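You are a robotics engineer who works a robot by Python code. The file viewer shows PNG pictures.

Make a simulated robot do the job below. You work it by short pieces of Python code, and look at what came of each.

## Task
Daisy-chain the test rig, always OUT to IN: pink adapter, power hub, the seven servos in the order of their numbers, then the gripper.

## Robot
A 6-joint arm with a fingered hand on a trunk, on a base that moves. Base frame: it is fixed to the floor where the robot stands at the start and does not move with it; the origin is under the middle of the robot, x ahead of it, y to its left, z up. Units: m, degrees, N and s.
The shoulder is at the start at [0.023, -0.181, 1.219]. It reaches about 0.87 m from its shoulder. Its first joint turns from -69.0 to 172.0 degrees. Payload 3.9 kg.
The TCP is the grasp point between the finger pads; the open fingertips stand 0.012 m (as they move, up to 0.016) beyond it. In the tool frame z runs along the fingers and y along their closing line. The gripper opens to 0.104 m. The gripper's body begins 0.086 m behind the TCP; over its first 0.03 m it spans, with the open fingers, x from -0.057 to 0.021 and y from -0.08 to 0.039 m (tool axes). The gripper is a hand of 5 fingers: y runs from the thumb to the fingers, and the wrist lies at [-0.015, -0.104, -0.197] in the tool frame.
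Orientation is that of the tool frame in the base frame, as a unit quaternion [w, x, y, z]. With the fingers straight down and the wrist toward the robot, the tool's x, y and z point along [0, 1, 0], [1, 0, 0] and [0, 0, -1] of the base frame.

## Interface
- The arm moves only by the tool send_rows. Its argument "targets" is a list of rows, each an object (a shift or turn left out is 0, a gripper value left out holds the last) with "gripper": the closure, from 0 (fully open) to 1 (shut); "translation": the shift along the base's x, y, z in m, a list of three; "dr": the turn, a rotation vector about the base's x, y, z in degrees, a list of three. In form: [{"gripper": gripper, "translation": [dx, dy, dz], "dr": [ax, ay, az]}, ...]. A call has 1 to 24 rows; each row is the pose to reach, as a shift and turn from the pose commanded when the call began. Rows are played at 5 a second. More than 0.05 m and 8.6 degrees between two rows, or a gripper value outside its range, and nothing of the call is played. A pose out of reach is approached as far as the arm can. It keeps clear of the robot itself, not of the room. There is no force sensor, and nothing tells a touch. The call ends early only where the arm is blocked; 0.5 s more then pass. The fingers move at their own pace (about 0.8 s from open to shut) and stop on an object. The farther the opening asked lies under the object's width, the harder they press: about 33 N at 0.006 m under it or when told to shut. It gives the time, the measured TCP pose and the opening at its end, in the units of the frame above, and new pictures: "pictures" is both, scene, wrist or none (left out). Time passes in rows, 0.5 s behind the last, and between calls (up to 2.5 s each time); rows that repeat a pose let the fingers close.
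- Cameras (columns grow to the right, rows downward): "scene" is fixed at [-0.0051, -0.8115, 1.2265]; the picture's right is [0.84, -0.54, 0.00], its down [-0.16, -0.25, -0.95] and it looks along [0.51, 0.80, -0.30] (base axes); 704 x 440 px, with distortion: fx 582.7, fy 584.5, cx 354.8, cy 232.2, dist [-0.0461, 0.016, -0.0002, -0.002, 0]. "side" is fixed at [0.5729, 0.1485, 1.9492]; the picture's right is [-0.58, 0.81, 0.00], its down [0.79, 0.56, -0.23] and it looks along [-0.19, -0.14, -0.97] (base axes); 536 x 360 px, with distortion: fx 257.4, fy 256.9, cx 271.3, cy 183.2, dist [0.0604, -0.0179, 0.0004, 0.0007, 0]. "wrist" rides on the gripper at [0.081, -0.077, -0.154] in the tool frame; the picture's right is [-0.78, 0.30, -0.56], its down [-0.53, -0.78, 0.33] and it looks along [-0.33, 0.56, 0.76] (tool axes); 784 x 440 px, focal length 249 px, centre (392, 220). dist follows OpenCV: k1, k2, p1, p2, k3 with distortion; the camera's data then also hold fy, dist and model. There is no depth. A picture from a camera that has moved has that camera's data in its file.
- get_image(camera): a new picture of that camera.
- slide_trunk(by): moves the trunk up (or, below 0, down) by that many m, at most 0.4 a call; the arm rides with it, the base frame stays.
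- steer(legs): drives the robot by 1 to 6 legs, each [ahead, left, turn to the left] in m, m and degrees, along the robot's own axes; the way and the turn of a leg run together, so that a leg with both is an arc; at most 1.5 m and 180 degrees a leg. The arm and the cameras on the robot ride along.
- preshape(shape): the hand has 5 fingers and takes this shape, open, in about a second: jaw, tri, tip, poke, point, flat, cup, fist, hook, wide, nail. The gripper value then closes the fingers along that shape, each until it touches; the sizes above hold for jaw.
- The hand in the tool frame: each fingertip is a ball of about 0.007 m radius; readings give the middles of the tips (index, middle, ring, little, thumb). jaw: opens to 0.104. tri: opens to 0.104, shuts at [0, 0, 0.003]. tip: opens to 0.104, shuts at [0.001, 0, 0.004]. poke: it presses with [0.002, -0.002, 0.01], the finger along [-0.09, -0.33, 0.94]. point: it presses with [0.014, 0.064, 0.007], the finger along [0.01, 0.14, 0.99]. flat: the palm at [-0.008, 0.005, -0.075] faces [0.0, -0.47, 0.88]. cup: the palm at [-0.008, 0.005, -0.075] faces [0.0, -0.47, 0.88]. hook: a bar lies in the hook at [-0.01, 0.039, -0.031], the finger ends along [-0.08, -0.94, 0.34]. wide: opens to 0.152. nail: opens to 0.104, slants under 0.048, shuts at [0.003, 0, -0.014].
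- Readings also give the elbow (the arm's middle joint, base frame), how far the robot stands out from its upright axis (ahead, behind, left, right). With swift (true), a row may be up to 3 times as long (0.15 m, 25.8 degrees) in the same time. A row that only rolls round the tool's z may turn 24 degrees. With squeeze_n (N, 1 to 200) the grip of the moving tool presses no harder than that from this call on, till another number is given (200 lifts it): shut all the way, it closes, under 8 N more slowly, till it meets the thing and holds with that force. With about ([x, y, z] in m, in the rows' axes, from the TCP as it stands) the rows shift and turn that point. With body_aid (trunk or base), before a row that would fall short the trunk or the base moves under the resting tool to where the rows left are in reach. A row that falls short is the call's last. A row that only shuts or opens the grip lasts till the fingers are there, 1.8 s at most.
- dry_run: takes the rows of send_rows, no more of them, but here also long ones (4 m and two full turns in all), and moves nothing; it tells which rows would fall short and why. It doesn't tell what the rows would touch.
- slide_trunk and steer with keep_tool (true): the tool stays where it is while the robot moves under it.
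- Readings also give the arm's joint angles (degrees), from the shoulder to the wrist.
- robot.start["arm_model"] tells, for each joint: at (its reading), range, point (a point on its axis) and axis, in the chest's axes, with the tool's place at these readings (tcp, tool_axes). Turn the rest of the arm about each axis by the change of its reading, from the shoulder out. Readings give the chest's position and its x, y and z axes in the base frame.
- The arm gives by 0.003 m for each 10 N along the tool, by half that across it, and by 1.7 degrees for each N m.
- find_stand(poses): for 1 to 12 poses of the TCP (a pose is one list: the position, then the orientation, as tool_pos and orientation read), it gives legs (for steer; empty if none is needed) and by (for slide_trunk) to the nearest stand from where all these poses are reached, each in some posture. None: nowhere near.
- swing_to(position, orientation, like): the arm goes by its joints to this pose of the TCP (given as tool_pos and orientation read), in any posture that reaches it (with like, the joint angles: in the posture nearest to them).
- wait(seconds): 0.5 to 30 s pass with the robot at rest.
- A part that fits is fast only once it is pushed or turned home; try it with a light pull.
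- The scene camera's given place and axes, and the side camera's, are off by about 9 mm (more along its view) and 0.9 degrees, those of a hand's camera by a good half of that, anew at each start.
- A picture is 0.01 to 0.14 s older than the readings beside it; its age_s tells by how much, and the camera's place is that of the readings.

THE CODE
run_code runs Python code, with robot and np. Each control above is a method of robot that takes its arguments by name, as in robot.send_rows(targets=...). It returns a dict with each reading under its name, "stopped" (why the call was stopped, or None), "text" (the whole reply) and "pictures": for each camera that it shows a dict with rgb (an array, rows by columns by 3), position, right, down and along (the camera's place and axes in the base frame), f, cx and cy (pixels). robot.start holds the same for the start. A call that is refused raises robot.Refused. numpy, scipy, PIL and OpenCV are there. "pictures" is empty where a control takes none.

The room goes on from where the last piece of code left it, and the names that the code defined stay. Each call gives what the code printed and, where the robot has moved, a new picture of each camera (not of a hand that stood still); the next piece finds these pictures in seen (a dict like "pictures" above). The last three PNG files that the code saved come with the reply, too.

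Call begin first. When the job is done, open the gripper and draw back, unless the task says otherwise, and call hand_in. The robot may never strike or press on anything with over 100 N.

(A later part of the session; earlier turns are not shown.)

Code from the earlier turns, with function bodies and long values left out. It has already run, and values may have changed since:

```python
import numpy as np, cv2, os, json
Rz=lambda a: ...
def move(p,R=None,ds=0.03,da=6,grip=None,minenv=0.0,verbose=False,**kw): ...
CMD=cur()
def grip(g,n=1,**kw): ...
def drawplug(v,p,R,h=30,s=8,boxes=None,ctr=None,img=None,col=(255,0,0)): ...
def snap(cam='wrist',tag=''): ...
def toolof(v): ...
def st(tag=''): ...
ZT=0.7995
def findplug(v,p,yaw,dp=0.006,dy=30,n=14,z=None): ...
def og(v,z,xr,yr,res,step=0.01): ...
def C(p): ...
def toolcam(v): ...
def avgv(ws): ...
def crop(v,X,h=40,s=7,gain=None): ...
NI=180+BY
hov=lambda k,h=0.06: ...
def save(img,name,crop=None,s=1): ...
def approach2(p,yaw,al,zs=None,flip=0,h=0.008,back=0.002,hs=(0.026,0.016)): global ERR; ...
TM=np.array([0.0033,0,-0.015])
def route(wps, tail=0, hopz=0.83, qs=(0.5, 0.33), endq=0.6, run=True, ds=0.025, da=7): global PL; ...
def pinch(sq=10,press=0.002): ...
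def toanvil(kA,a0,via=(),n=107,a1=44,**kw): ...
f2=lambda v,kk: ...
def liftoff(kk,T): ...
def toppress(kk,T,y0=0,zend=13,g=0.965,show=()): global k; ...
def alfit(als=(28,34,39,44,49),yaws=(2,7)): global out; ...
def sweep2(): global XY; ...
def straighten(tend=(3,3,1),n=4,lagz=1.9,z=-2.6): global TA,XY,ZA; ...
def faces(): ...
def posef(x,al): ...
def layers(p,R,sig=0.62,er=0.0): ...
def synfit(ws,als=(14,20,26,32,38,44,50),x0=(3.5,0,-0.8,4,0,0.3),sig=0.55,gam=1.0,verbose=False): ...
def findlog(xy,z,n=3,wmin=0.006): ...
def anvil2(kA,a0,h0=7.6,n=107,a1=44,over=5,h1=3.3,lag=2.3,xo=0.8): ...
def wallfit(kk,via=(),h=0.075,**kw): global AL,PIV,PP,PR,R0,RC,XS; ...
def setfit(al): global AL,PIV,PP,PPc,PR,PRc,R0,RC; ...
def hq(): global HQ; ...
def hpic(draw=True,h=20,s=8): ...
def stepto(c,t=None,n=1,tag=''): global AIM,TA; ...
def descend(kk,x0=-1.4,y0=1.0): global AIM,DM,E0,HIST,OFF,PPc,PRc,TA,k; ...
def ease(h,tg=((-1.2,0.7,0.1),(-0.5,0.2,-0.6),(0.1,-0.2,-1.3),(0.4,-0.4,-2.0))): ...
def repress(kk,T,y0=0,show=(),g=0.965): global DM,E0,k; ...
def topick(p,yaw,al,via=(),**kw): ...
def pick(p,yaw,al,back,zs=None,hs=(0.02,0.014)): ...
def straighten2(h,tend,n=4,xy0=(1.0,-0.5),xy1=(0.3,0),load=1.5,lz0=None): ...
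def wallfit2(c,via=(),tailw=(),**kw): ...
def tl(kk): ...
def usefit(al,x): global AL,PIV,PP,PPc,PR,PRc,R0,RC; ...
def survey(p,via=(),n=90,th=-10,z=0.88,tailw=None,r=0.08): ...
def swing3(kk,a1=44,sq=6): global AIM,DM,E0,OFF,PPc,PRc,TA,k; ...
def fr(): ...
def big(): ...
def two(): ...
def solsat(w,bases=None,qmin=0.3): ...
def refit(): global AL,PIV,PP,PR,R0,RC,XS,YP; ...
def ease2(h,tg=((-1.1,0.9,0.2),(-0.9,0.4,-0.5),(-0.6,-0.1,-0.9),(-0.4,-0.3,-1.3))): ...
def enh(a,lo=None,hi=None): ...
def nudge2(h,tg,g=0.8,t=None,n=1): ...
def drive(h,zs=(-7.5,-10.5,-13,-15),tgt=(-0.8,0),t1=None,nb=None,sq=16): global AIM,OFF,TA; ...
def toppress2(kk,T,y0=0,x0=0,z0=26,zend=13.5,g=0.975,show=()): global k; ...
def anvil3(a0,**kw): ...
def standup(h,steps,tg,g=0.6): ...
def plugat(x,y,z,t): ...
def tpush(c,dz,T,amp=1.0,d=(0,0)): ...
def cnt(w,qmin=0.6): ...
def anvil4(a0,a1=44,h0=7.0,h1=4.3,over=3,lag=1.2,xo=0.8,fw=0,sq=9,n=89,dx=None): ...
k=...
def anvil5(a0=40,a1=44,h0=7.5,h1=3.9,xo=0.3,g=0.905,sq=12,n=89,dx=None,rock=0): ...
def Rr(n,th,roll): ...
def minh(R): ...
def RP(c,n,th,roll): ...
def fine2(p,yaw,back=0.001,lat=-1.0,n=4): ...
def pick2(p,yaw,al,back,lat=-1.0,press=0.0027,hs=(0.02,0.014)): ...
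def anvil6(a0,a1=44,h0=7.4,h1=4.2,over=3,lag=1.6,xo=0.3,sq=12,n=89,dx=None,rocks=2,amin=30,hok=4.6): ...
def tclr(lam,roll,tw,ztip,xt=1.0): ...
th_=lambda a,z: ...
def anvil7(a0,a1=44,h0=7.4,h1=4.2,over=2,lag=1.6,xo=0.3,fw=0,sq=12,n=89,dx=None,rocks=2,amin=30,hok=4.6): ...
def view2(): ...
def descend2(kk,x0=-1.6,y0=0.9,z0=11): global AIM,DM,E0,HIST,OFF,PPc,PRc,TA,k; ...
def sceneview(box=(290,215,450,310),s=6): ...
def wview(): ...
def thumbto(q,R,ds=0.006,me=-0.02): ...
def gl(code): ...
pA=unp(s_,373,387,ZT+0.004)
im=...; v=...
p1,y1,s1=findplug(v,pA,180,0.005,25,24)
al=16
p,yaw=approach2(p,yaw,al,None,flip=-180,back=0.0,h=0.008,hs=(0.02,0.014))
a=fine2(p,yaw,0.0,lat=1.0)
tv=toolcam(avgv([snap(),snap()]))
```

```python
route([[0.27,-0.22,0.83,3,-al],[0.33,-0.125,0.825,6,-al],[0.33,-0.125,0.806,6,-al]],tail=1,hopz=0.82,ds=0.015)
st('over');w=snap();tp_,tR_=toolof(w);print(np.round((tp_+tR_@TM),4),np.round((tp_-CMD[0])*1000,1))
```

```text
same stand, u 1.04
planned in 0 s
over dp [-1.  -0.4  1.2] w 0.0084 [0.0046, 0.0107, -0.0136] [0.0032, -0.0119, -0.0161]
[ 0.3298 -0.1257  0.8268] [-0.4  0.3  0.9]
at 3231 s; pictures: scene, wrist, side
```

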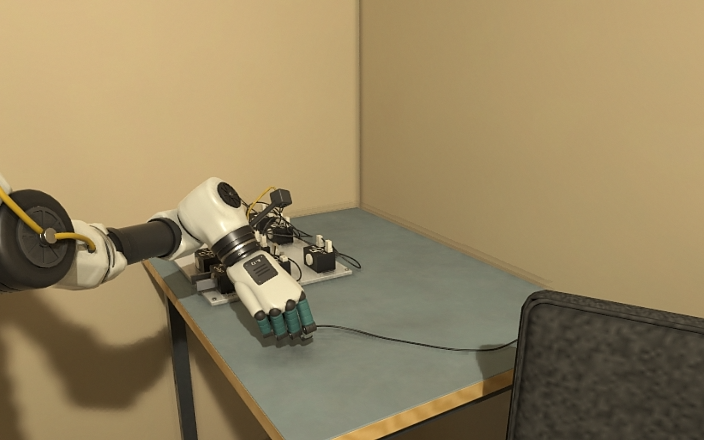

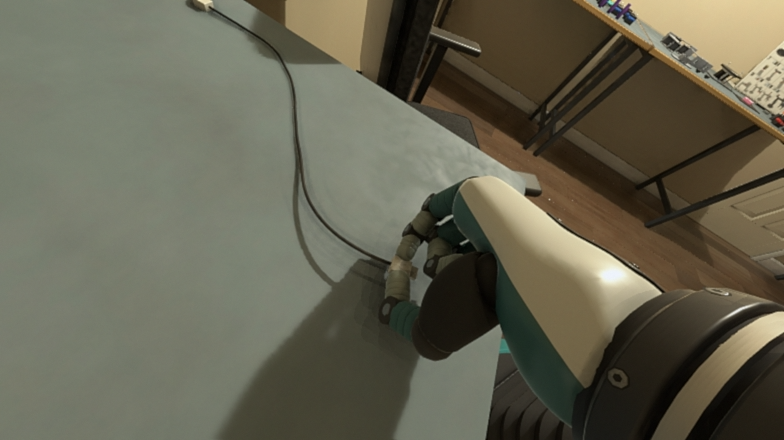

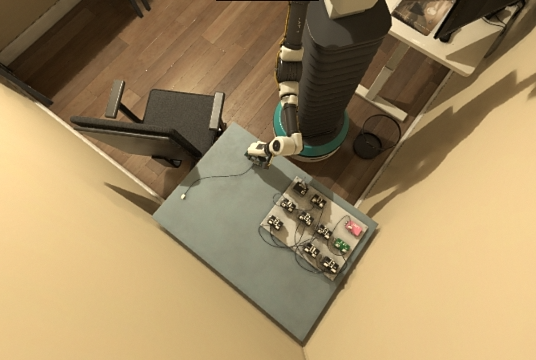

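```python
move(CMD[0]+[0,0,-0.0195],ds=0.004,minenv=-0.03);st('down')
grip(0.86,3,squeeze_n=5);grip(0.77,2)
move(CMD[0]+[0,0,0.02],ds=0.005,minenv=-0.03);move(CMD[0]+[-0.015,0,0.035],ds=0.012)
v=C(snap());p1,y1,s1=findplug(v,np.array([0.33,-0.125,0.8033]),183,0.005,25,20);print(p1,y1,s1)
save(og(v,ZT+0.004,(0.27,0.70),(-0.36,-0.06),0.0006),'a.png');save(drawplug(v,p1,Rz(y1),h=26,s=7),'b.png')
```

```text
down dp [-2.1 -1.2  2. ] w 0.0088 [0.0046, 0.0107, -0.0136] [0.0032, -0.0119, -0.0161]
[ 0.3346 -0.1279  0.8033] 165.9982916356058 22.99079293337716
at 3239 s; pictures: scene, wrist, side, a.png, b.png
```

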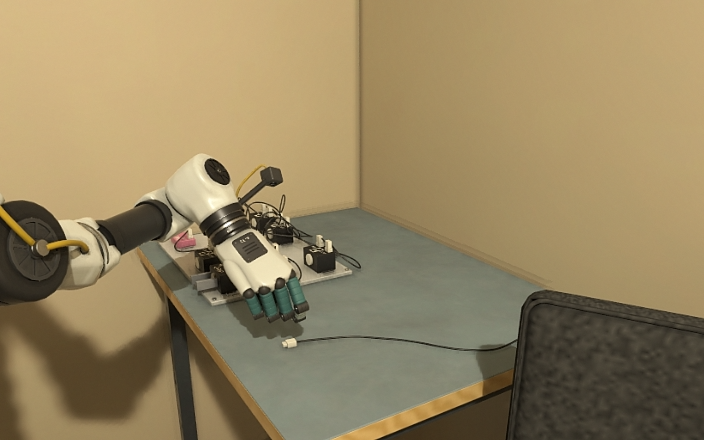

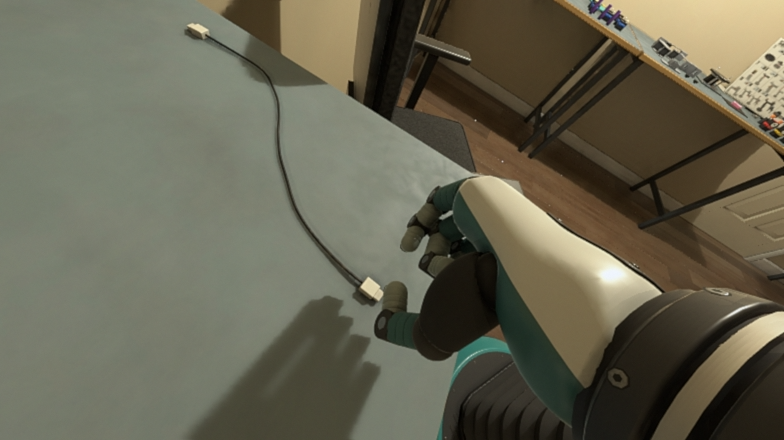

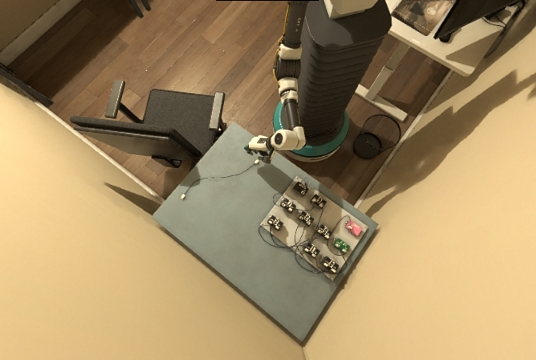

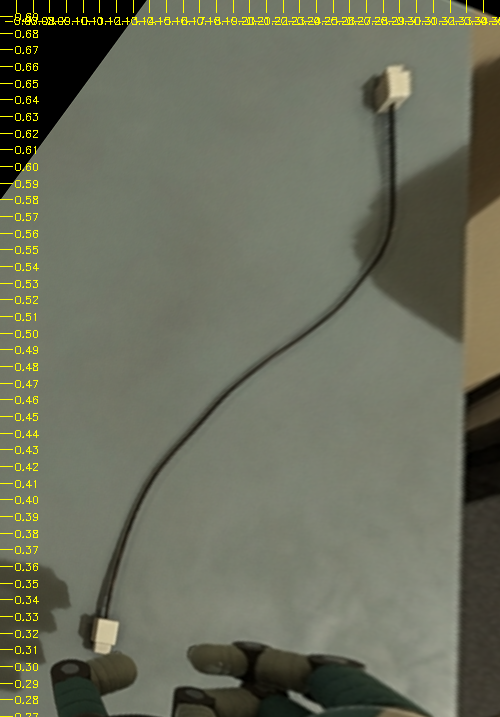

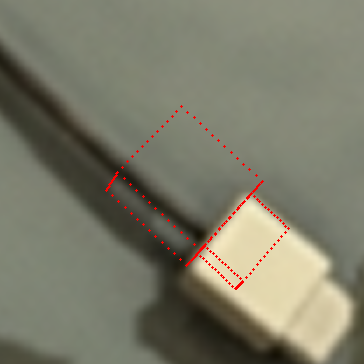

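```python
route([[0.34,-0.08,0.90,30,-16],[0.40,0.055,0.905,89,-20]],hopz=0.86)
v=C(snap());save(og(v,0.85,(0.30,0.54),(0.0,0.22),0.0003),'a.png')
im=snap2=None
```

```text
same stand, u 1.13
planned in 0 s
at 3243 s; pictures: scene, wrist, side, a.png
```

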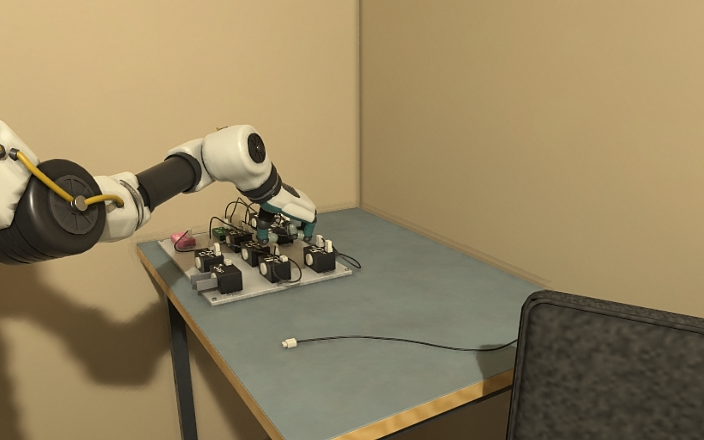

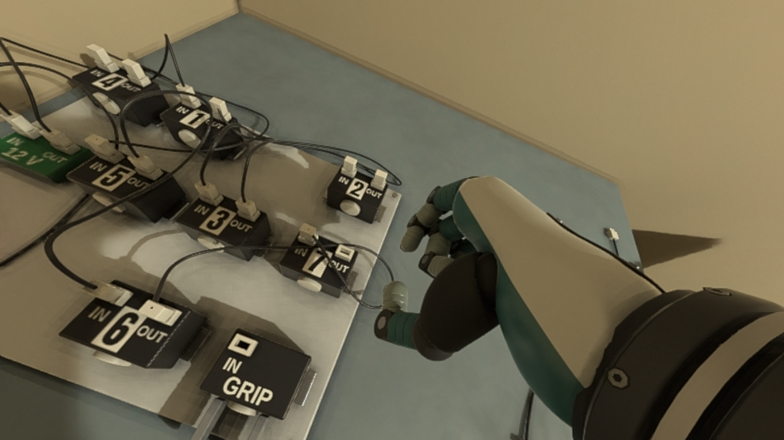

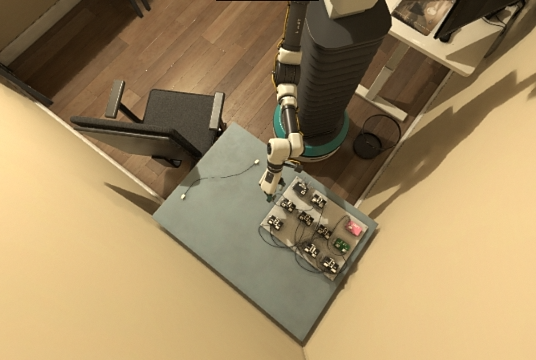

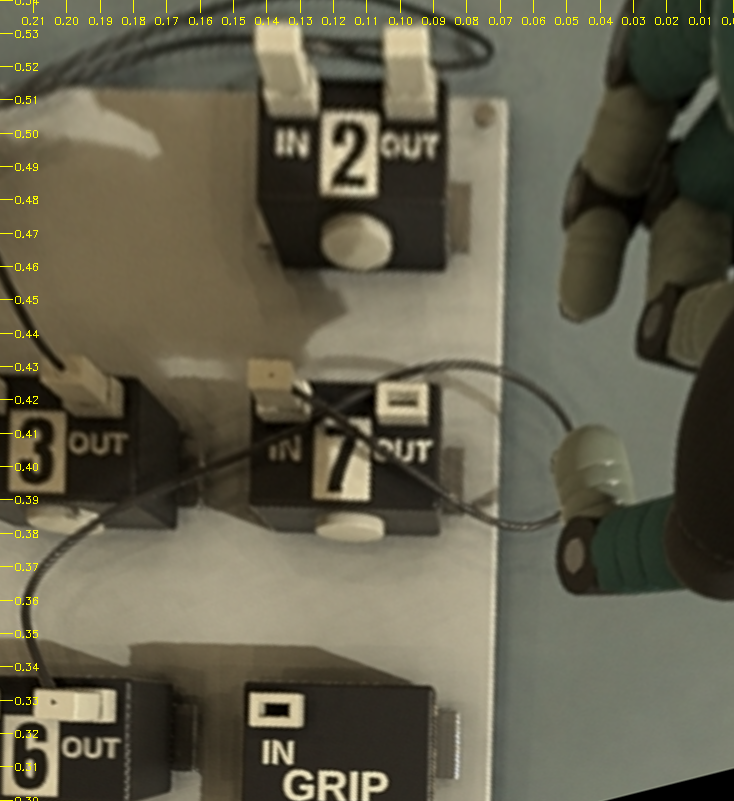

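```python
pB=np.array([0.645,-0.295,0.8033]);al=20
v,im=survey(pB,via=[[0.45,-0.05,0.92,60,-18],[0.58,-0.22,0.89,15,-18]],n=3,th=-18,z=0.86,tailw=[[pB[0],pB[1],0.807,-3,-al]])
p1,y1,s1=findplug(v,pB,-3,0.006,20,24);print(p1,y1,s1)
save(im,'a.png');save(drawplug(v,p1,Rz(y1),h=26,s=7),'b.png')
```

```text
base [-0.31 -0.13 48.6   1.33] poses 0 4 u 1.3 [ 28.  17.  64.   1. -54.  53.] [ 29.  23.  61. -10. -64.  81.]
base [-0.02  0.04 34.66  1.33] poses 4 16 u 1.26 [-21.  16. 124. -17. -76.  80.] [ 16.  32.  45. -12. -66. 129.]
planned in 12 s
hop to [-0.021  0.042 34.2    1.33 ] want [-0.023  0.045 34.662  1.33 ] u 0.94 tool moved [-3.7 -8.3  2.1] q [-22.  16. 125. -16. -77.  81.]
[ 0.6419 -0.2961  0.8033] 2.045605965839194 44.670630512274016
at 3257 s; pictures: scene, wrist, side, a.png, b.png
```

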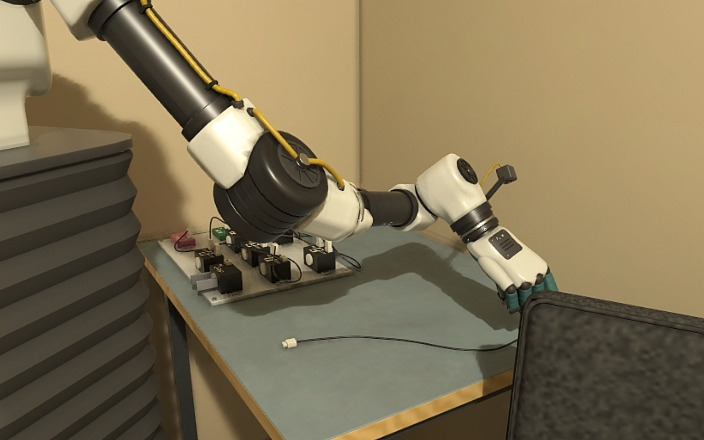

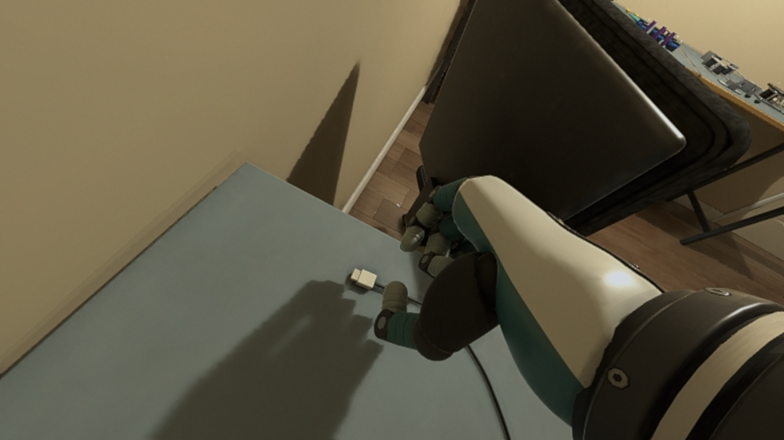

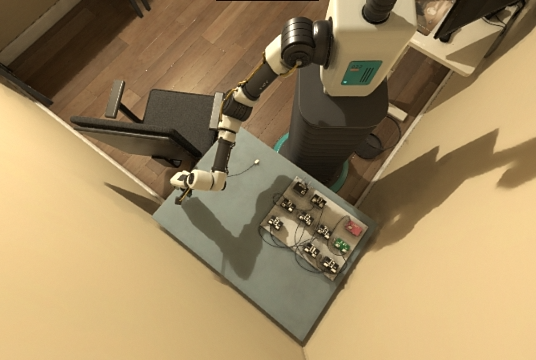

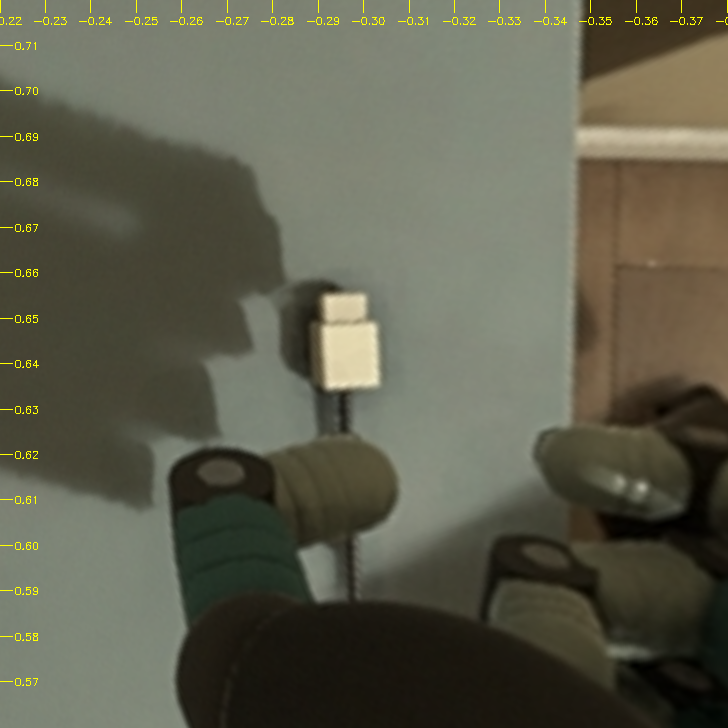

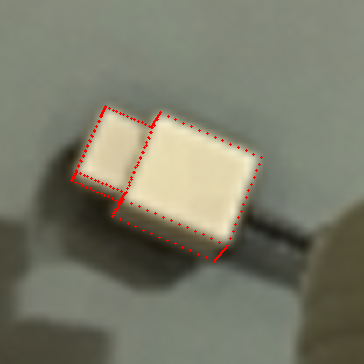

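```python
p,yaw,s_,im=topick(p1,y1,al)
p,yaw,im=pick2(p,yaw,al,0.0012,press=0.0023)
save(im,'a.png')
```

```text
same stand, u 1.3
planned in 0 s
[ 0.6429 -0.2956  0.8033] 2.5 24
plug [ 0.6422 -0.2953  0.8033] 2.6 spread [0.07 0.23 0.  ] scores [59, 58] bias [ 3.2  0.9 -1.5]
down dp [-2.   0.4  0.3] w 0.0248 [0.0023, 0.0193, -0.0146] [0.0024, -0.0195, -0.0149]
tip mid rel plug [-2.  -0.9  5.1] 2.7 63
tip mid rel plug [-1.8 -1.3  5.1] 2.7 61
shut dp [-1.9  0.7  3. ] w 0.0094 [0.0033, 0.011, -0.0141] [0.0024, -0.012, -0.0165]
up dp [-2.8 -0.2  0.3] w 0.0082 [0.0043, 0.0109, -0.0145] [0.0031, -0.0132, -0.0158]
at 3266 s; pictures: scene, wrist, side, a.png
```

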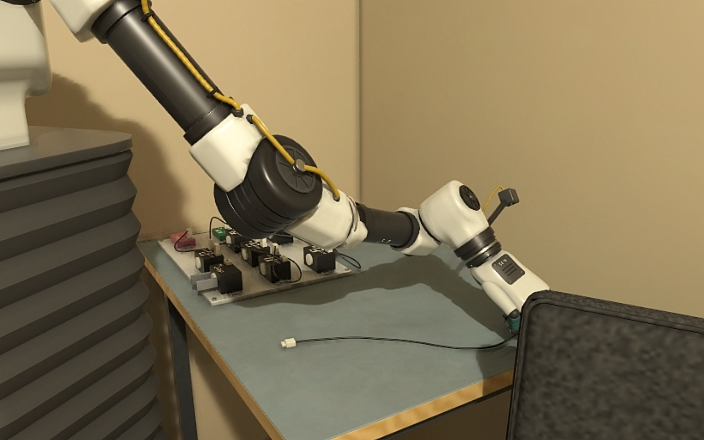

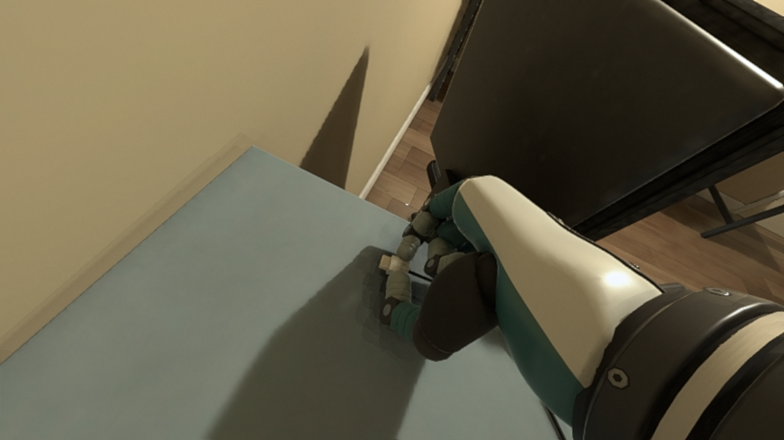

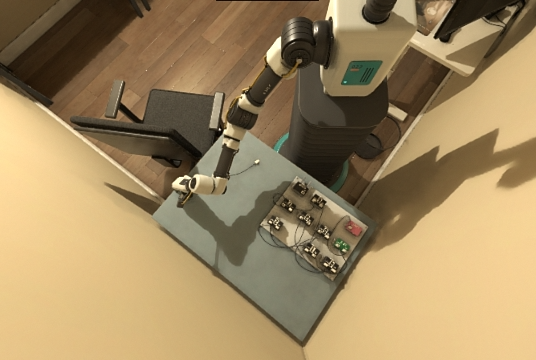

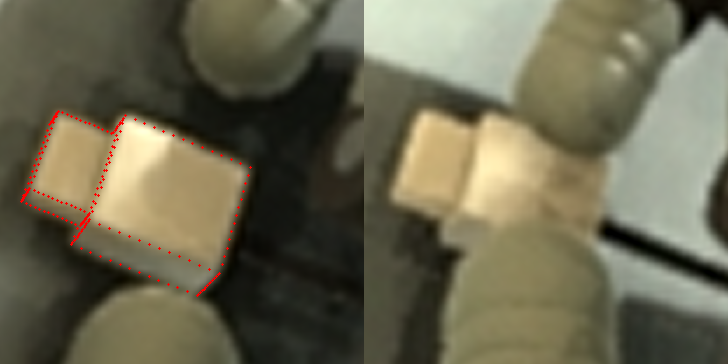

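```python
toanvil('7O',al,via=[[0.642,-0.29,0.85,4,-20],[0.635,-0.16,0.87,20,-20],[0.56,-0.02,0.90,55,-20],[0.45,0.06,0.905,82,-20]],n=89,hopz=0.85)
st('over anvil')
```

```text
base [-0.02  0.04 34.2   1.33] poses 0 4 u 1.3 [ 11.  34.  54.  -9. -67. 125.] [  7.  30.  75. -12. -76. 115.]
base [-0.05  0.14 35.14  1.33] poses 4 21 u 1.3 [  4.  41.  66.   0. -65. 114.] [-31.  30. 113.  16. -25.  70.]
planned in 9 s
hop to [-0.053  0.145 35.3    1.329] want [-0.05   0.143 35.139  1.33 ] u 0.94 tool moved [-3.  -0.3  0.9] q [  3.  42.  68.   1. -66. 115.]
over anvil dp [-0.2 -0.8  2.8] w 0.0085 [0.0038, 0.01, -0.0139] [0.0031, -0.0132, -0.0158]
at 3277 s; pictures: scene, wrist, side
```

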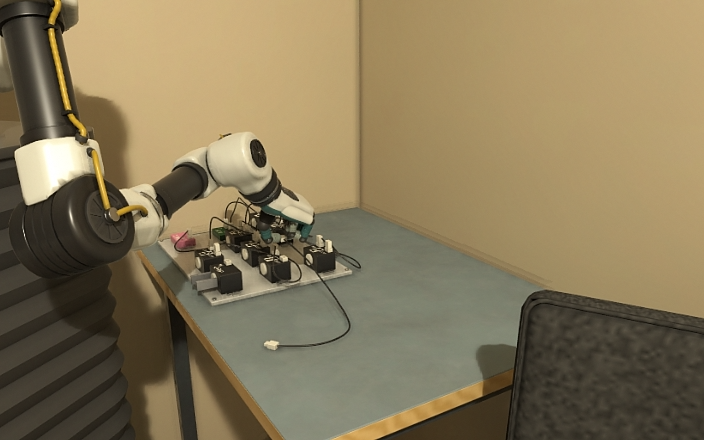

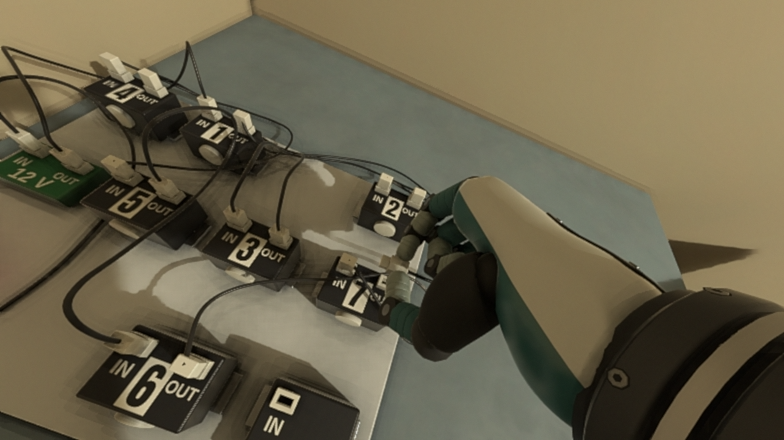

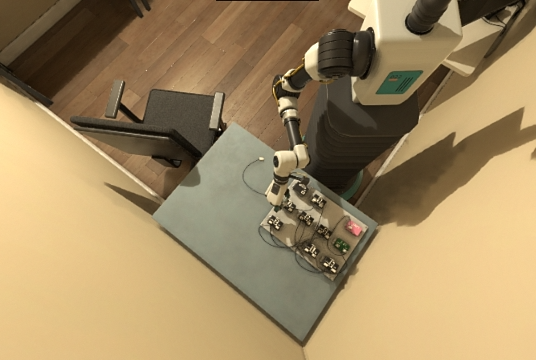

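```python
h,im=anvil7(al,xo=0.8,fw=0.3,h1=4.2,sq=12);save(im,'a.png')
```

```text
loc e [-0.1  0.4  1.1] d [ 0.9 -0.8  0.1  0.   0.   0.1] (64, 78, array([0.16, 0.1 , 0.35, 0.09, 0.09, 0.05]))
loc e [0.5 1.7 0.1] d [ 0.1 -1.9 -0.5 -0.   0.1  0.1] (64, 78, array([0.12, 0.11, 0.31, 0.08, 0.11, 0.04]))
loc e [0.6 1.2 1.6] d [ 0.6 -1.7  0.2 -0.   0.   0.1] (94, 124, array([0.13, 0.16, 0.31, 0.07, 0.07, 0.05]))
pass tip mid over rim [ 0.4 -0.3  3.5] lag 1.0 0.0094
loc e [0.1 1.1 1.5] d [ 1.7 -0.2  0.2  0.   0.1  0.1] (85, 115, array([0.14, 0.17, 0.32, 0.07, 0.09, 0.04]))
shut tip mid over rim [-0.1 -0.5  3.6] lag 0.9 0.0072
lifted dp [1.7 1.3 0.8] w 0.0068 [0.0027, 0.01, -0.013] [0.0022, -0.0128, -0.0145]
at 3288 s; pictures: scene, wrist, side, a.png
```

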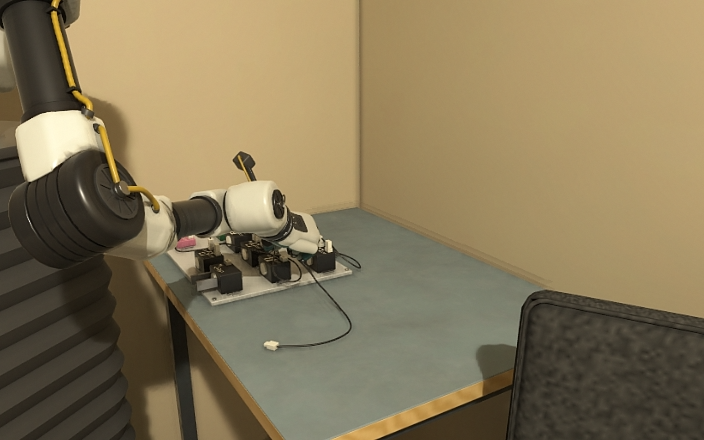

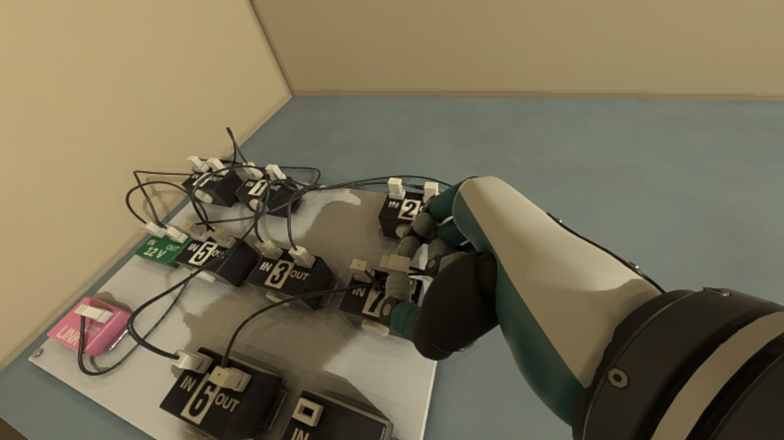

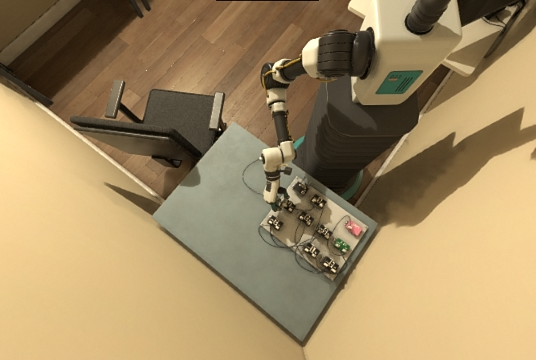

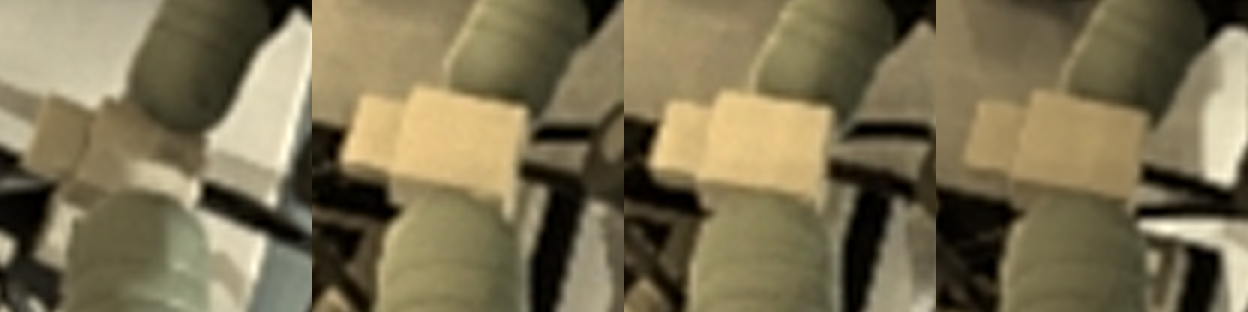

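```python
ZP=0.4
route([[0.42,0.092,0.905,92,-40],[0.385,0.085,0.925,140,10],[0.335,0.10,0.94,NI+18,55]]+tl('GI'),tail=3,hopz=0.86,endq=0.75)
st('refit');im=refit();save(im,'a.png')
```

```text
base [-0.05  0.14 35.3   1.33] poses 0 1 u 1.3 [-30.  31. 111.  17. -24.  69.] [-33.  38. 117.  16. -28.  75.]
base [-0.17 -0.1  64.73  1.33] poses 1 18 u 1.3 [-18.  39.  99.  -1. -37. 105.] [-14.  17. 113.  -6. -46. -31.]
base [-0.24 -0.15 76.81  1.33] poses 18 24 u 1.3 [-18.  40. 102.  -7. -40.  -1.] [-11.  26.  89. -23. -36.   1.]
planned in 14 s
hop to [-0.176 -0.098 65.6    1.33 ] want [-0.175 -0.101 64.734  1.33 ] u 0.94 tool moved [-0.4  7.5  0.4] q [-18.  39. 100.  -2. -37. 105.]
hop to [-0.238 -0.154 76.9    1.33 ] want [-0.243 -0.154 76.813  1.33 ] u 0.42 tool moved [-0.5  3.7 -0.1] q [-34.  55. 102. -32. -26.  27.]
refit dp [0. 0. 0.] w 0.0068 [0.0027, 0.01, -0.013] [0.0022, -0.0128, -0.0145]
26:398 32:372 38:379 44:400 50:439 56:458 | alpha 33.7 x [1.6 0.7 0.1 4.3 0.1 1.1]
YP 1.4000000000000001
at 3308 s; pictures: scene, wrist, side, a.png
```

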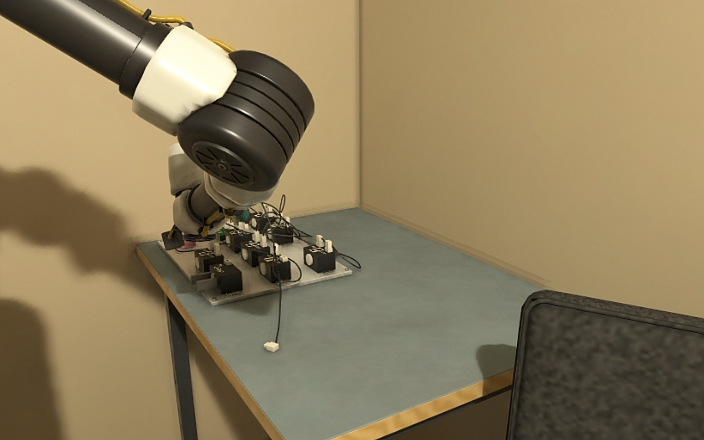

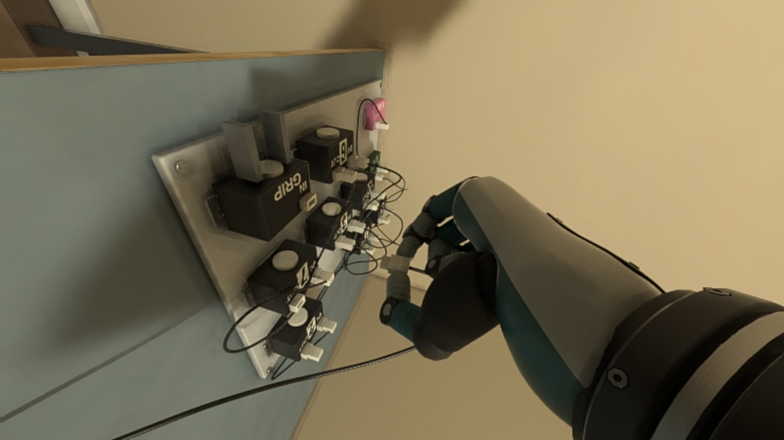

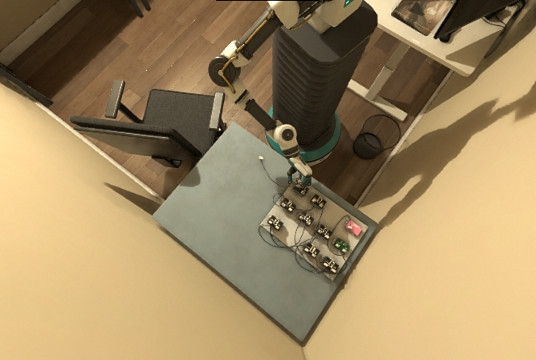

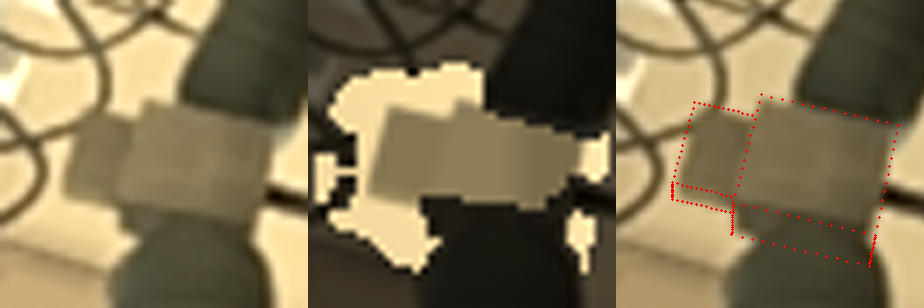

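```python
route([[0.335,0.095,0.945,NI+20,63]]+tl('GI'),tail=3,hopz=0.86,endq=0.75)
st('refit');im=refit();save(im,'a.png')
```

```text
base [-0.24 -0.15 76.9   1.33] poses 0 10 u 0.53 [-33.  55. 101. -32. -25.  27.] [-11.  26.  90. -24. -37.   1.]
planned in 4 s
refit dp [ 0.2 -0.8 -0.4] w 0.0068 [0.0027, 0.01, -0.013] [0.0022, -0.0128, -0.0145]
26:260 32:224 38:229 44:224 50:247 56:258 | alpha 42.1 x [ 1.6  0.5  0.1  2.2 -2.3  1. ]
YP 1.4000000000000001
at 3309 s; pictures: scene, wrist, side, a.png
```

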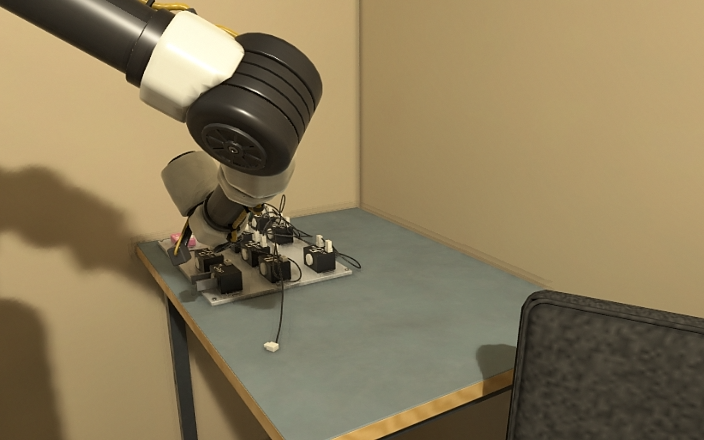

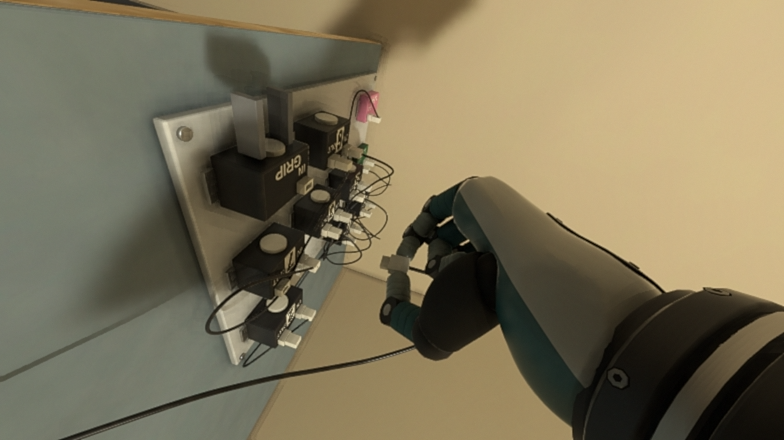

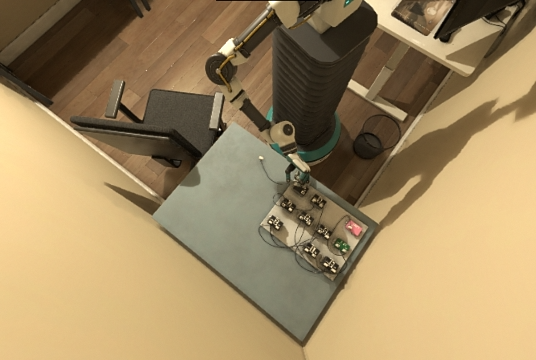

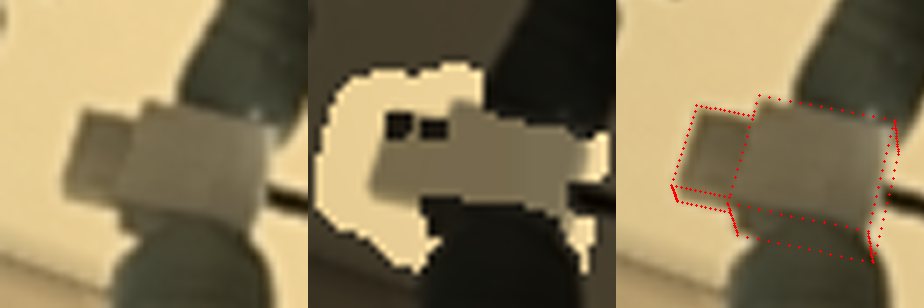

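```python
kk='GI'
route([[*hov(kk,0.04),NI,42],[*hov(kk,0),NI,30],[*hov(kk,-0.008),NI,50]],tail=2,hopz=0.86)
TI=(6.5,18,0)
h=descend(kk,x0=-1.3,y0=0.7);save(big(),'a.png');save(enh(hpic(True,30,12)),'b.png')
```

```text
base [-0.24 -0.15 76.9   1.33] poses 0 0 u 0.59 [-36.  57.  98. -56. -25.  47.] [-36.  57.  98. -56. -25.  47.]
base [-0.21 -0.16 77.21  1.33] poses 0 7 u 0.62 [-34.  50. 103. -49. -27.  32.] [-11.  21.  91. -30. -38.   1.]
planned in 6 s
loc e [ 1.7 -1.3 -1.2] d [ 0.1 -0.7  0.2  0.  -0.   0.1] (37, 48, array([0.47, 0.29, 0.3 , 0.09, 0.1 , 0.09]))
 aim [-1.3  0.7  9. ] hand [-2.74  1.58  8.86] lag [-1.4  0.9 -0.1] 38 0.0063
 aim [-0.1 -0.   5.8] hand [-2.07  1.09  5.43] lag [-1.9  1.1 -0.3] 35 0.0063
 aim [ 0.5 -0.3  3.6] hand [-0.89  0.75  3.97] lag [-1.4  1.1  0.4] 34 0.0063
 aim [ 0.1 -0.4  1.6] hand [-1.13  0.08  2.01] lag [-1.3  0.4  0.5] 30 0.0063
 aim [0.  0.1 1.3] hand [-1.03  0.35  1.3 ] lag [-1.1  0.3  0. ] 28 0.0063
at 3316 s; pictures: scene, wrist, side, a.png, b.png
```

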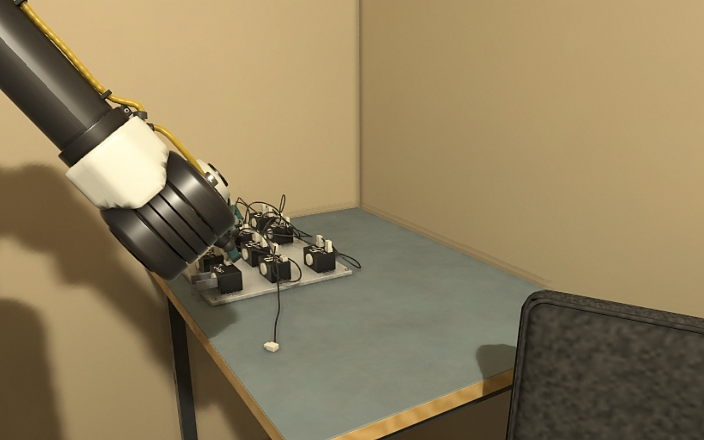

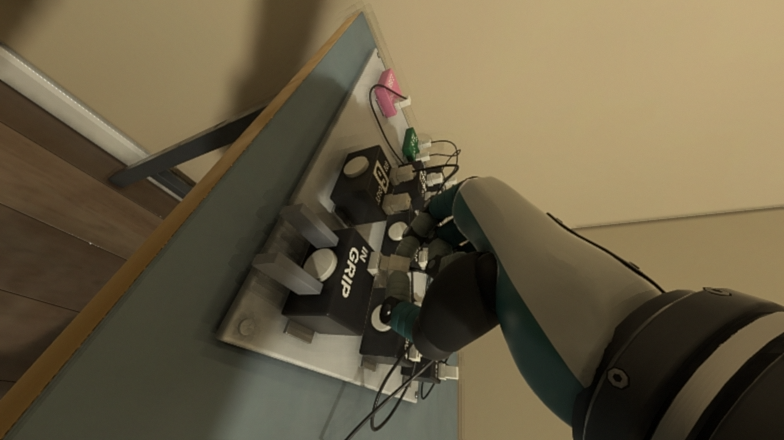

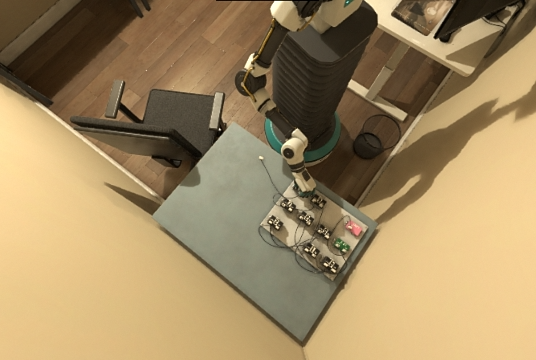

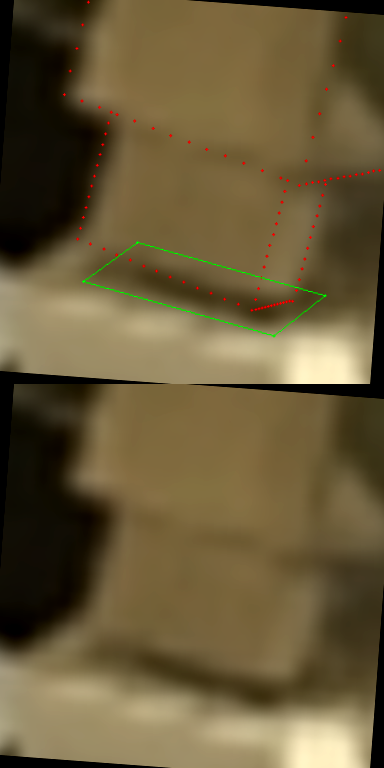

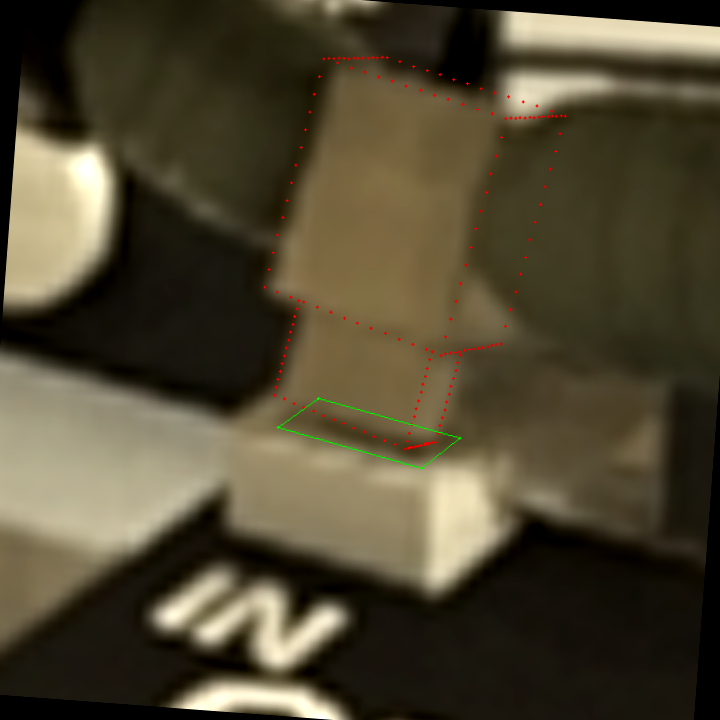

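```python
h,im=ease2(h,tg=((-1.0,0.3,0.5),(-0.8,0.1,-0.3),(-0.5,-0.1,-1.1)));save(im,'a.png')
```

```text
aim [0.1 0.  0.5] hand [-1.81  1.23  0.48] lag [-1.9  1.2 -0. ] 34 0.0063
 aim [ 0.6 -0.5 -0.3] hand [-0.87  0.86  0.07] lag [-1.5  1.4  0.4] 27 0.0063
 aim [ 0.9 -1.  -1.1] hand [-0.35 -0.14 -0.03] lag [-1.3  0.9  1.1] 32 0.0063
at 3318 s; pictures: scene, wrist, side, a.png
```

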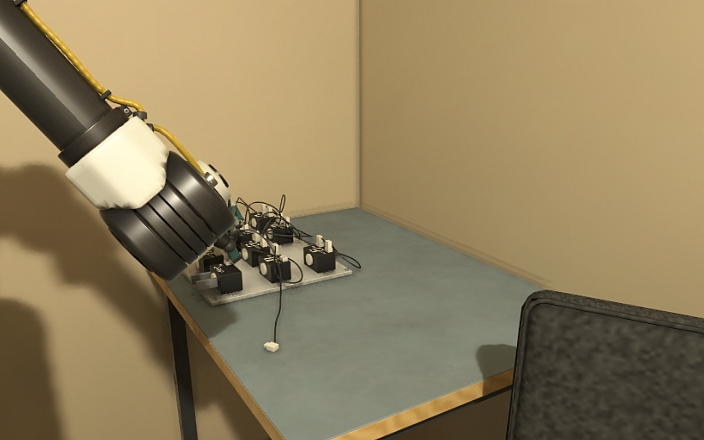

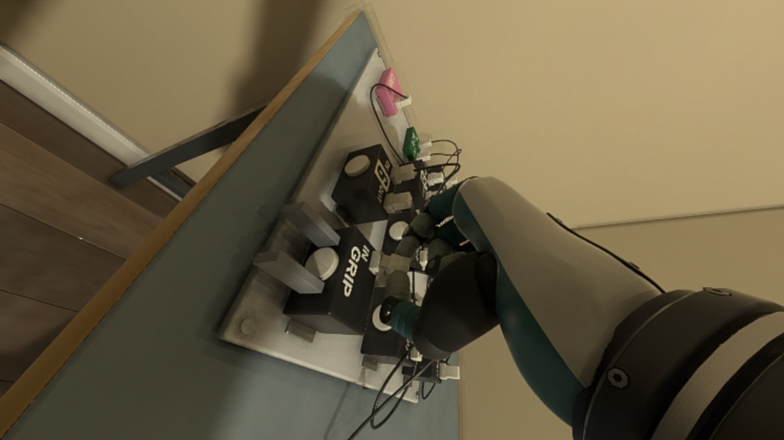

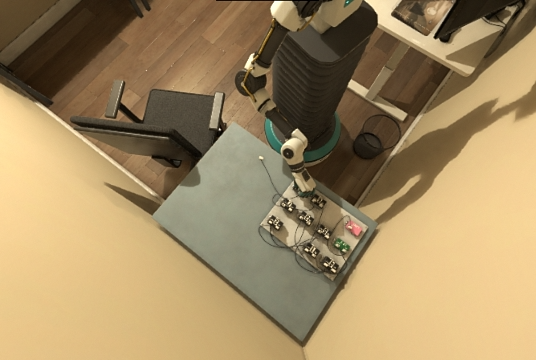

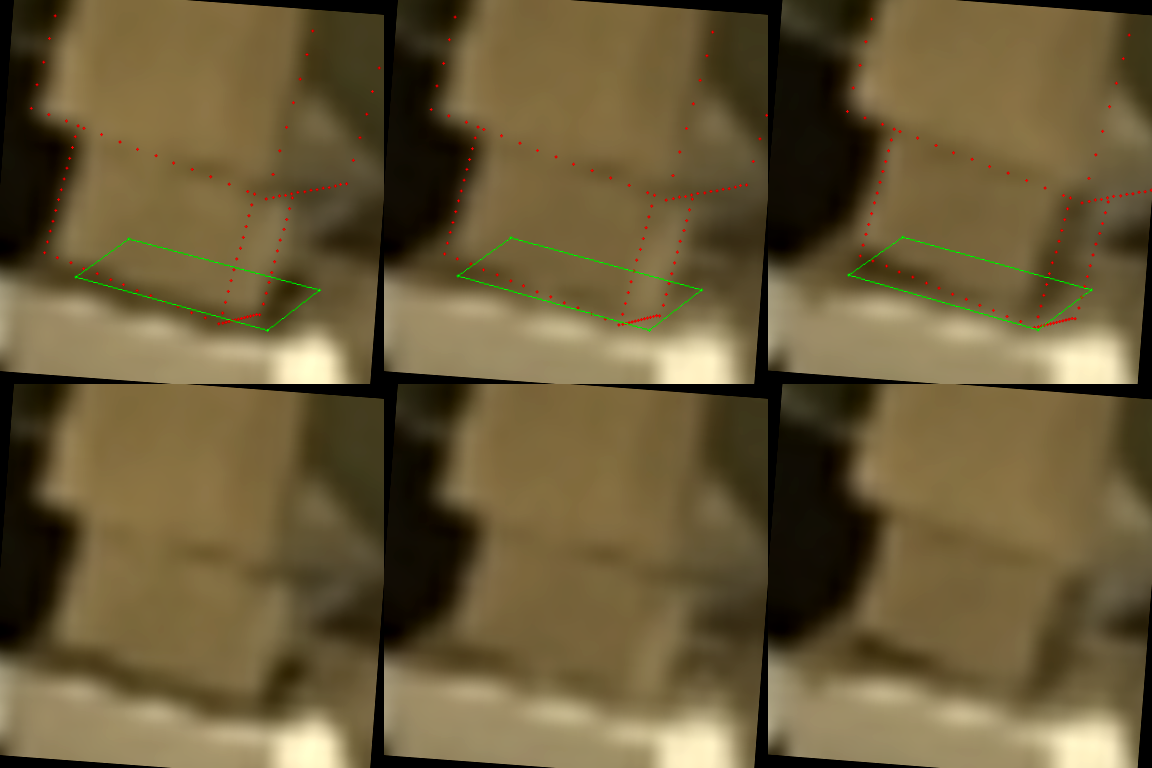

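```python
h,im=standup(h,(((6,15,0),-0.5),((5,12,0),-0.6)),(-0.8,0.2))
save(im,'a.png');save(enh(f2(HQ['v'],k)),'b.png')
```

```text
aim [ 0.6 -0.8 -1.6] hand [-0.29 -0.01 -1.09] lag [-0.9  0.8  0.4] 24 0.0072
 aim [ 0.3 -0.7 -2.2] hand [ 0.26  0.07 -1.44] lag [-0.1  0.8  0.6] 35 0.0068
at 3320 s; pictures: scene, wrist, side, a.png, b.png
```

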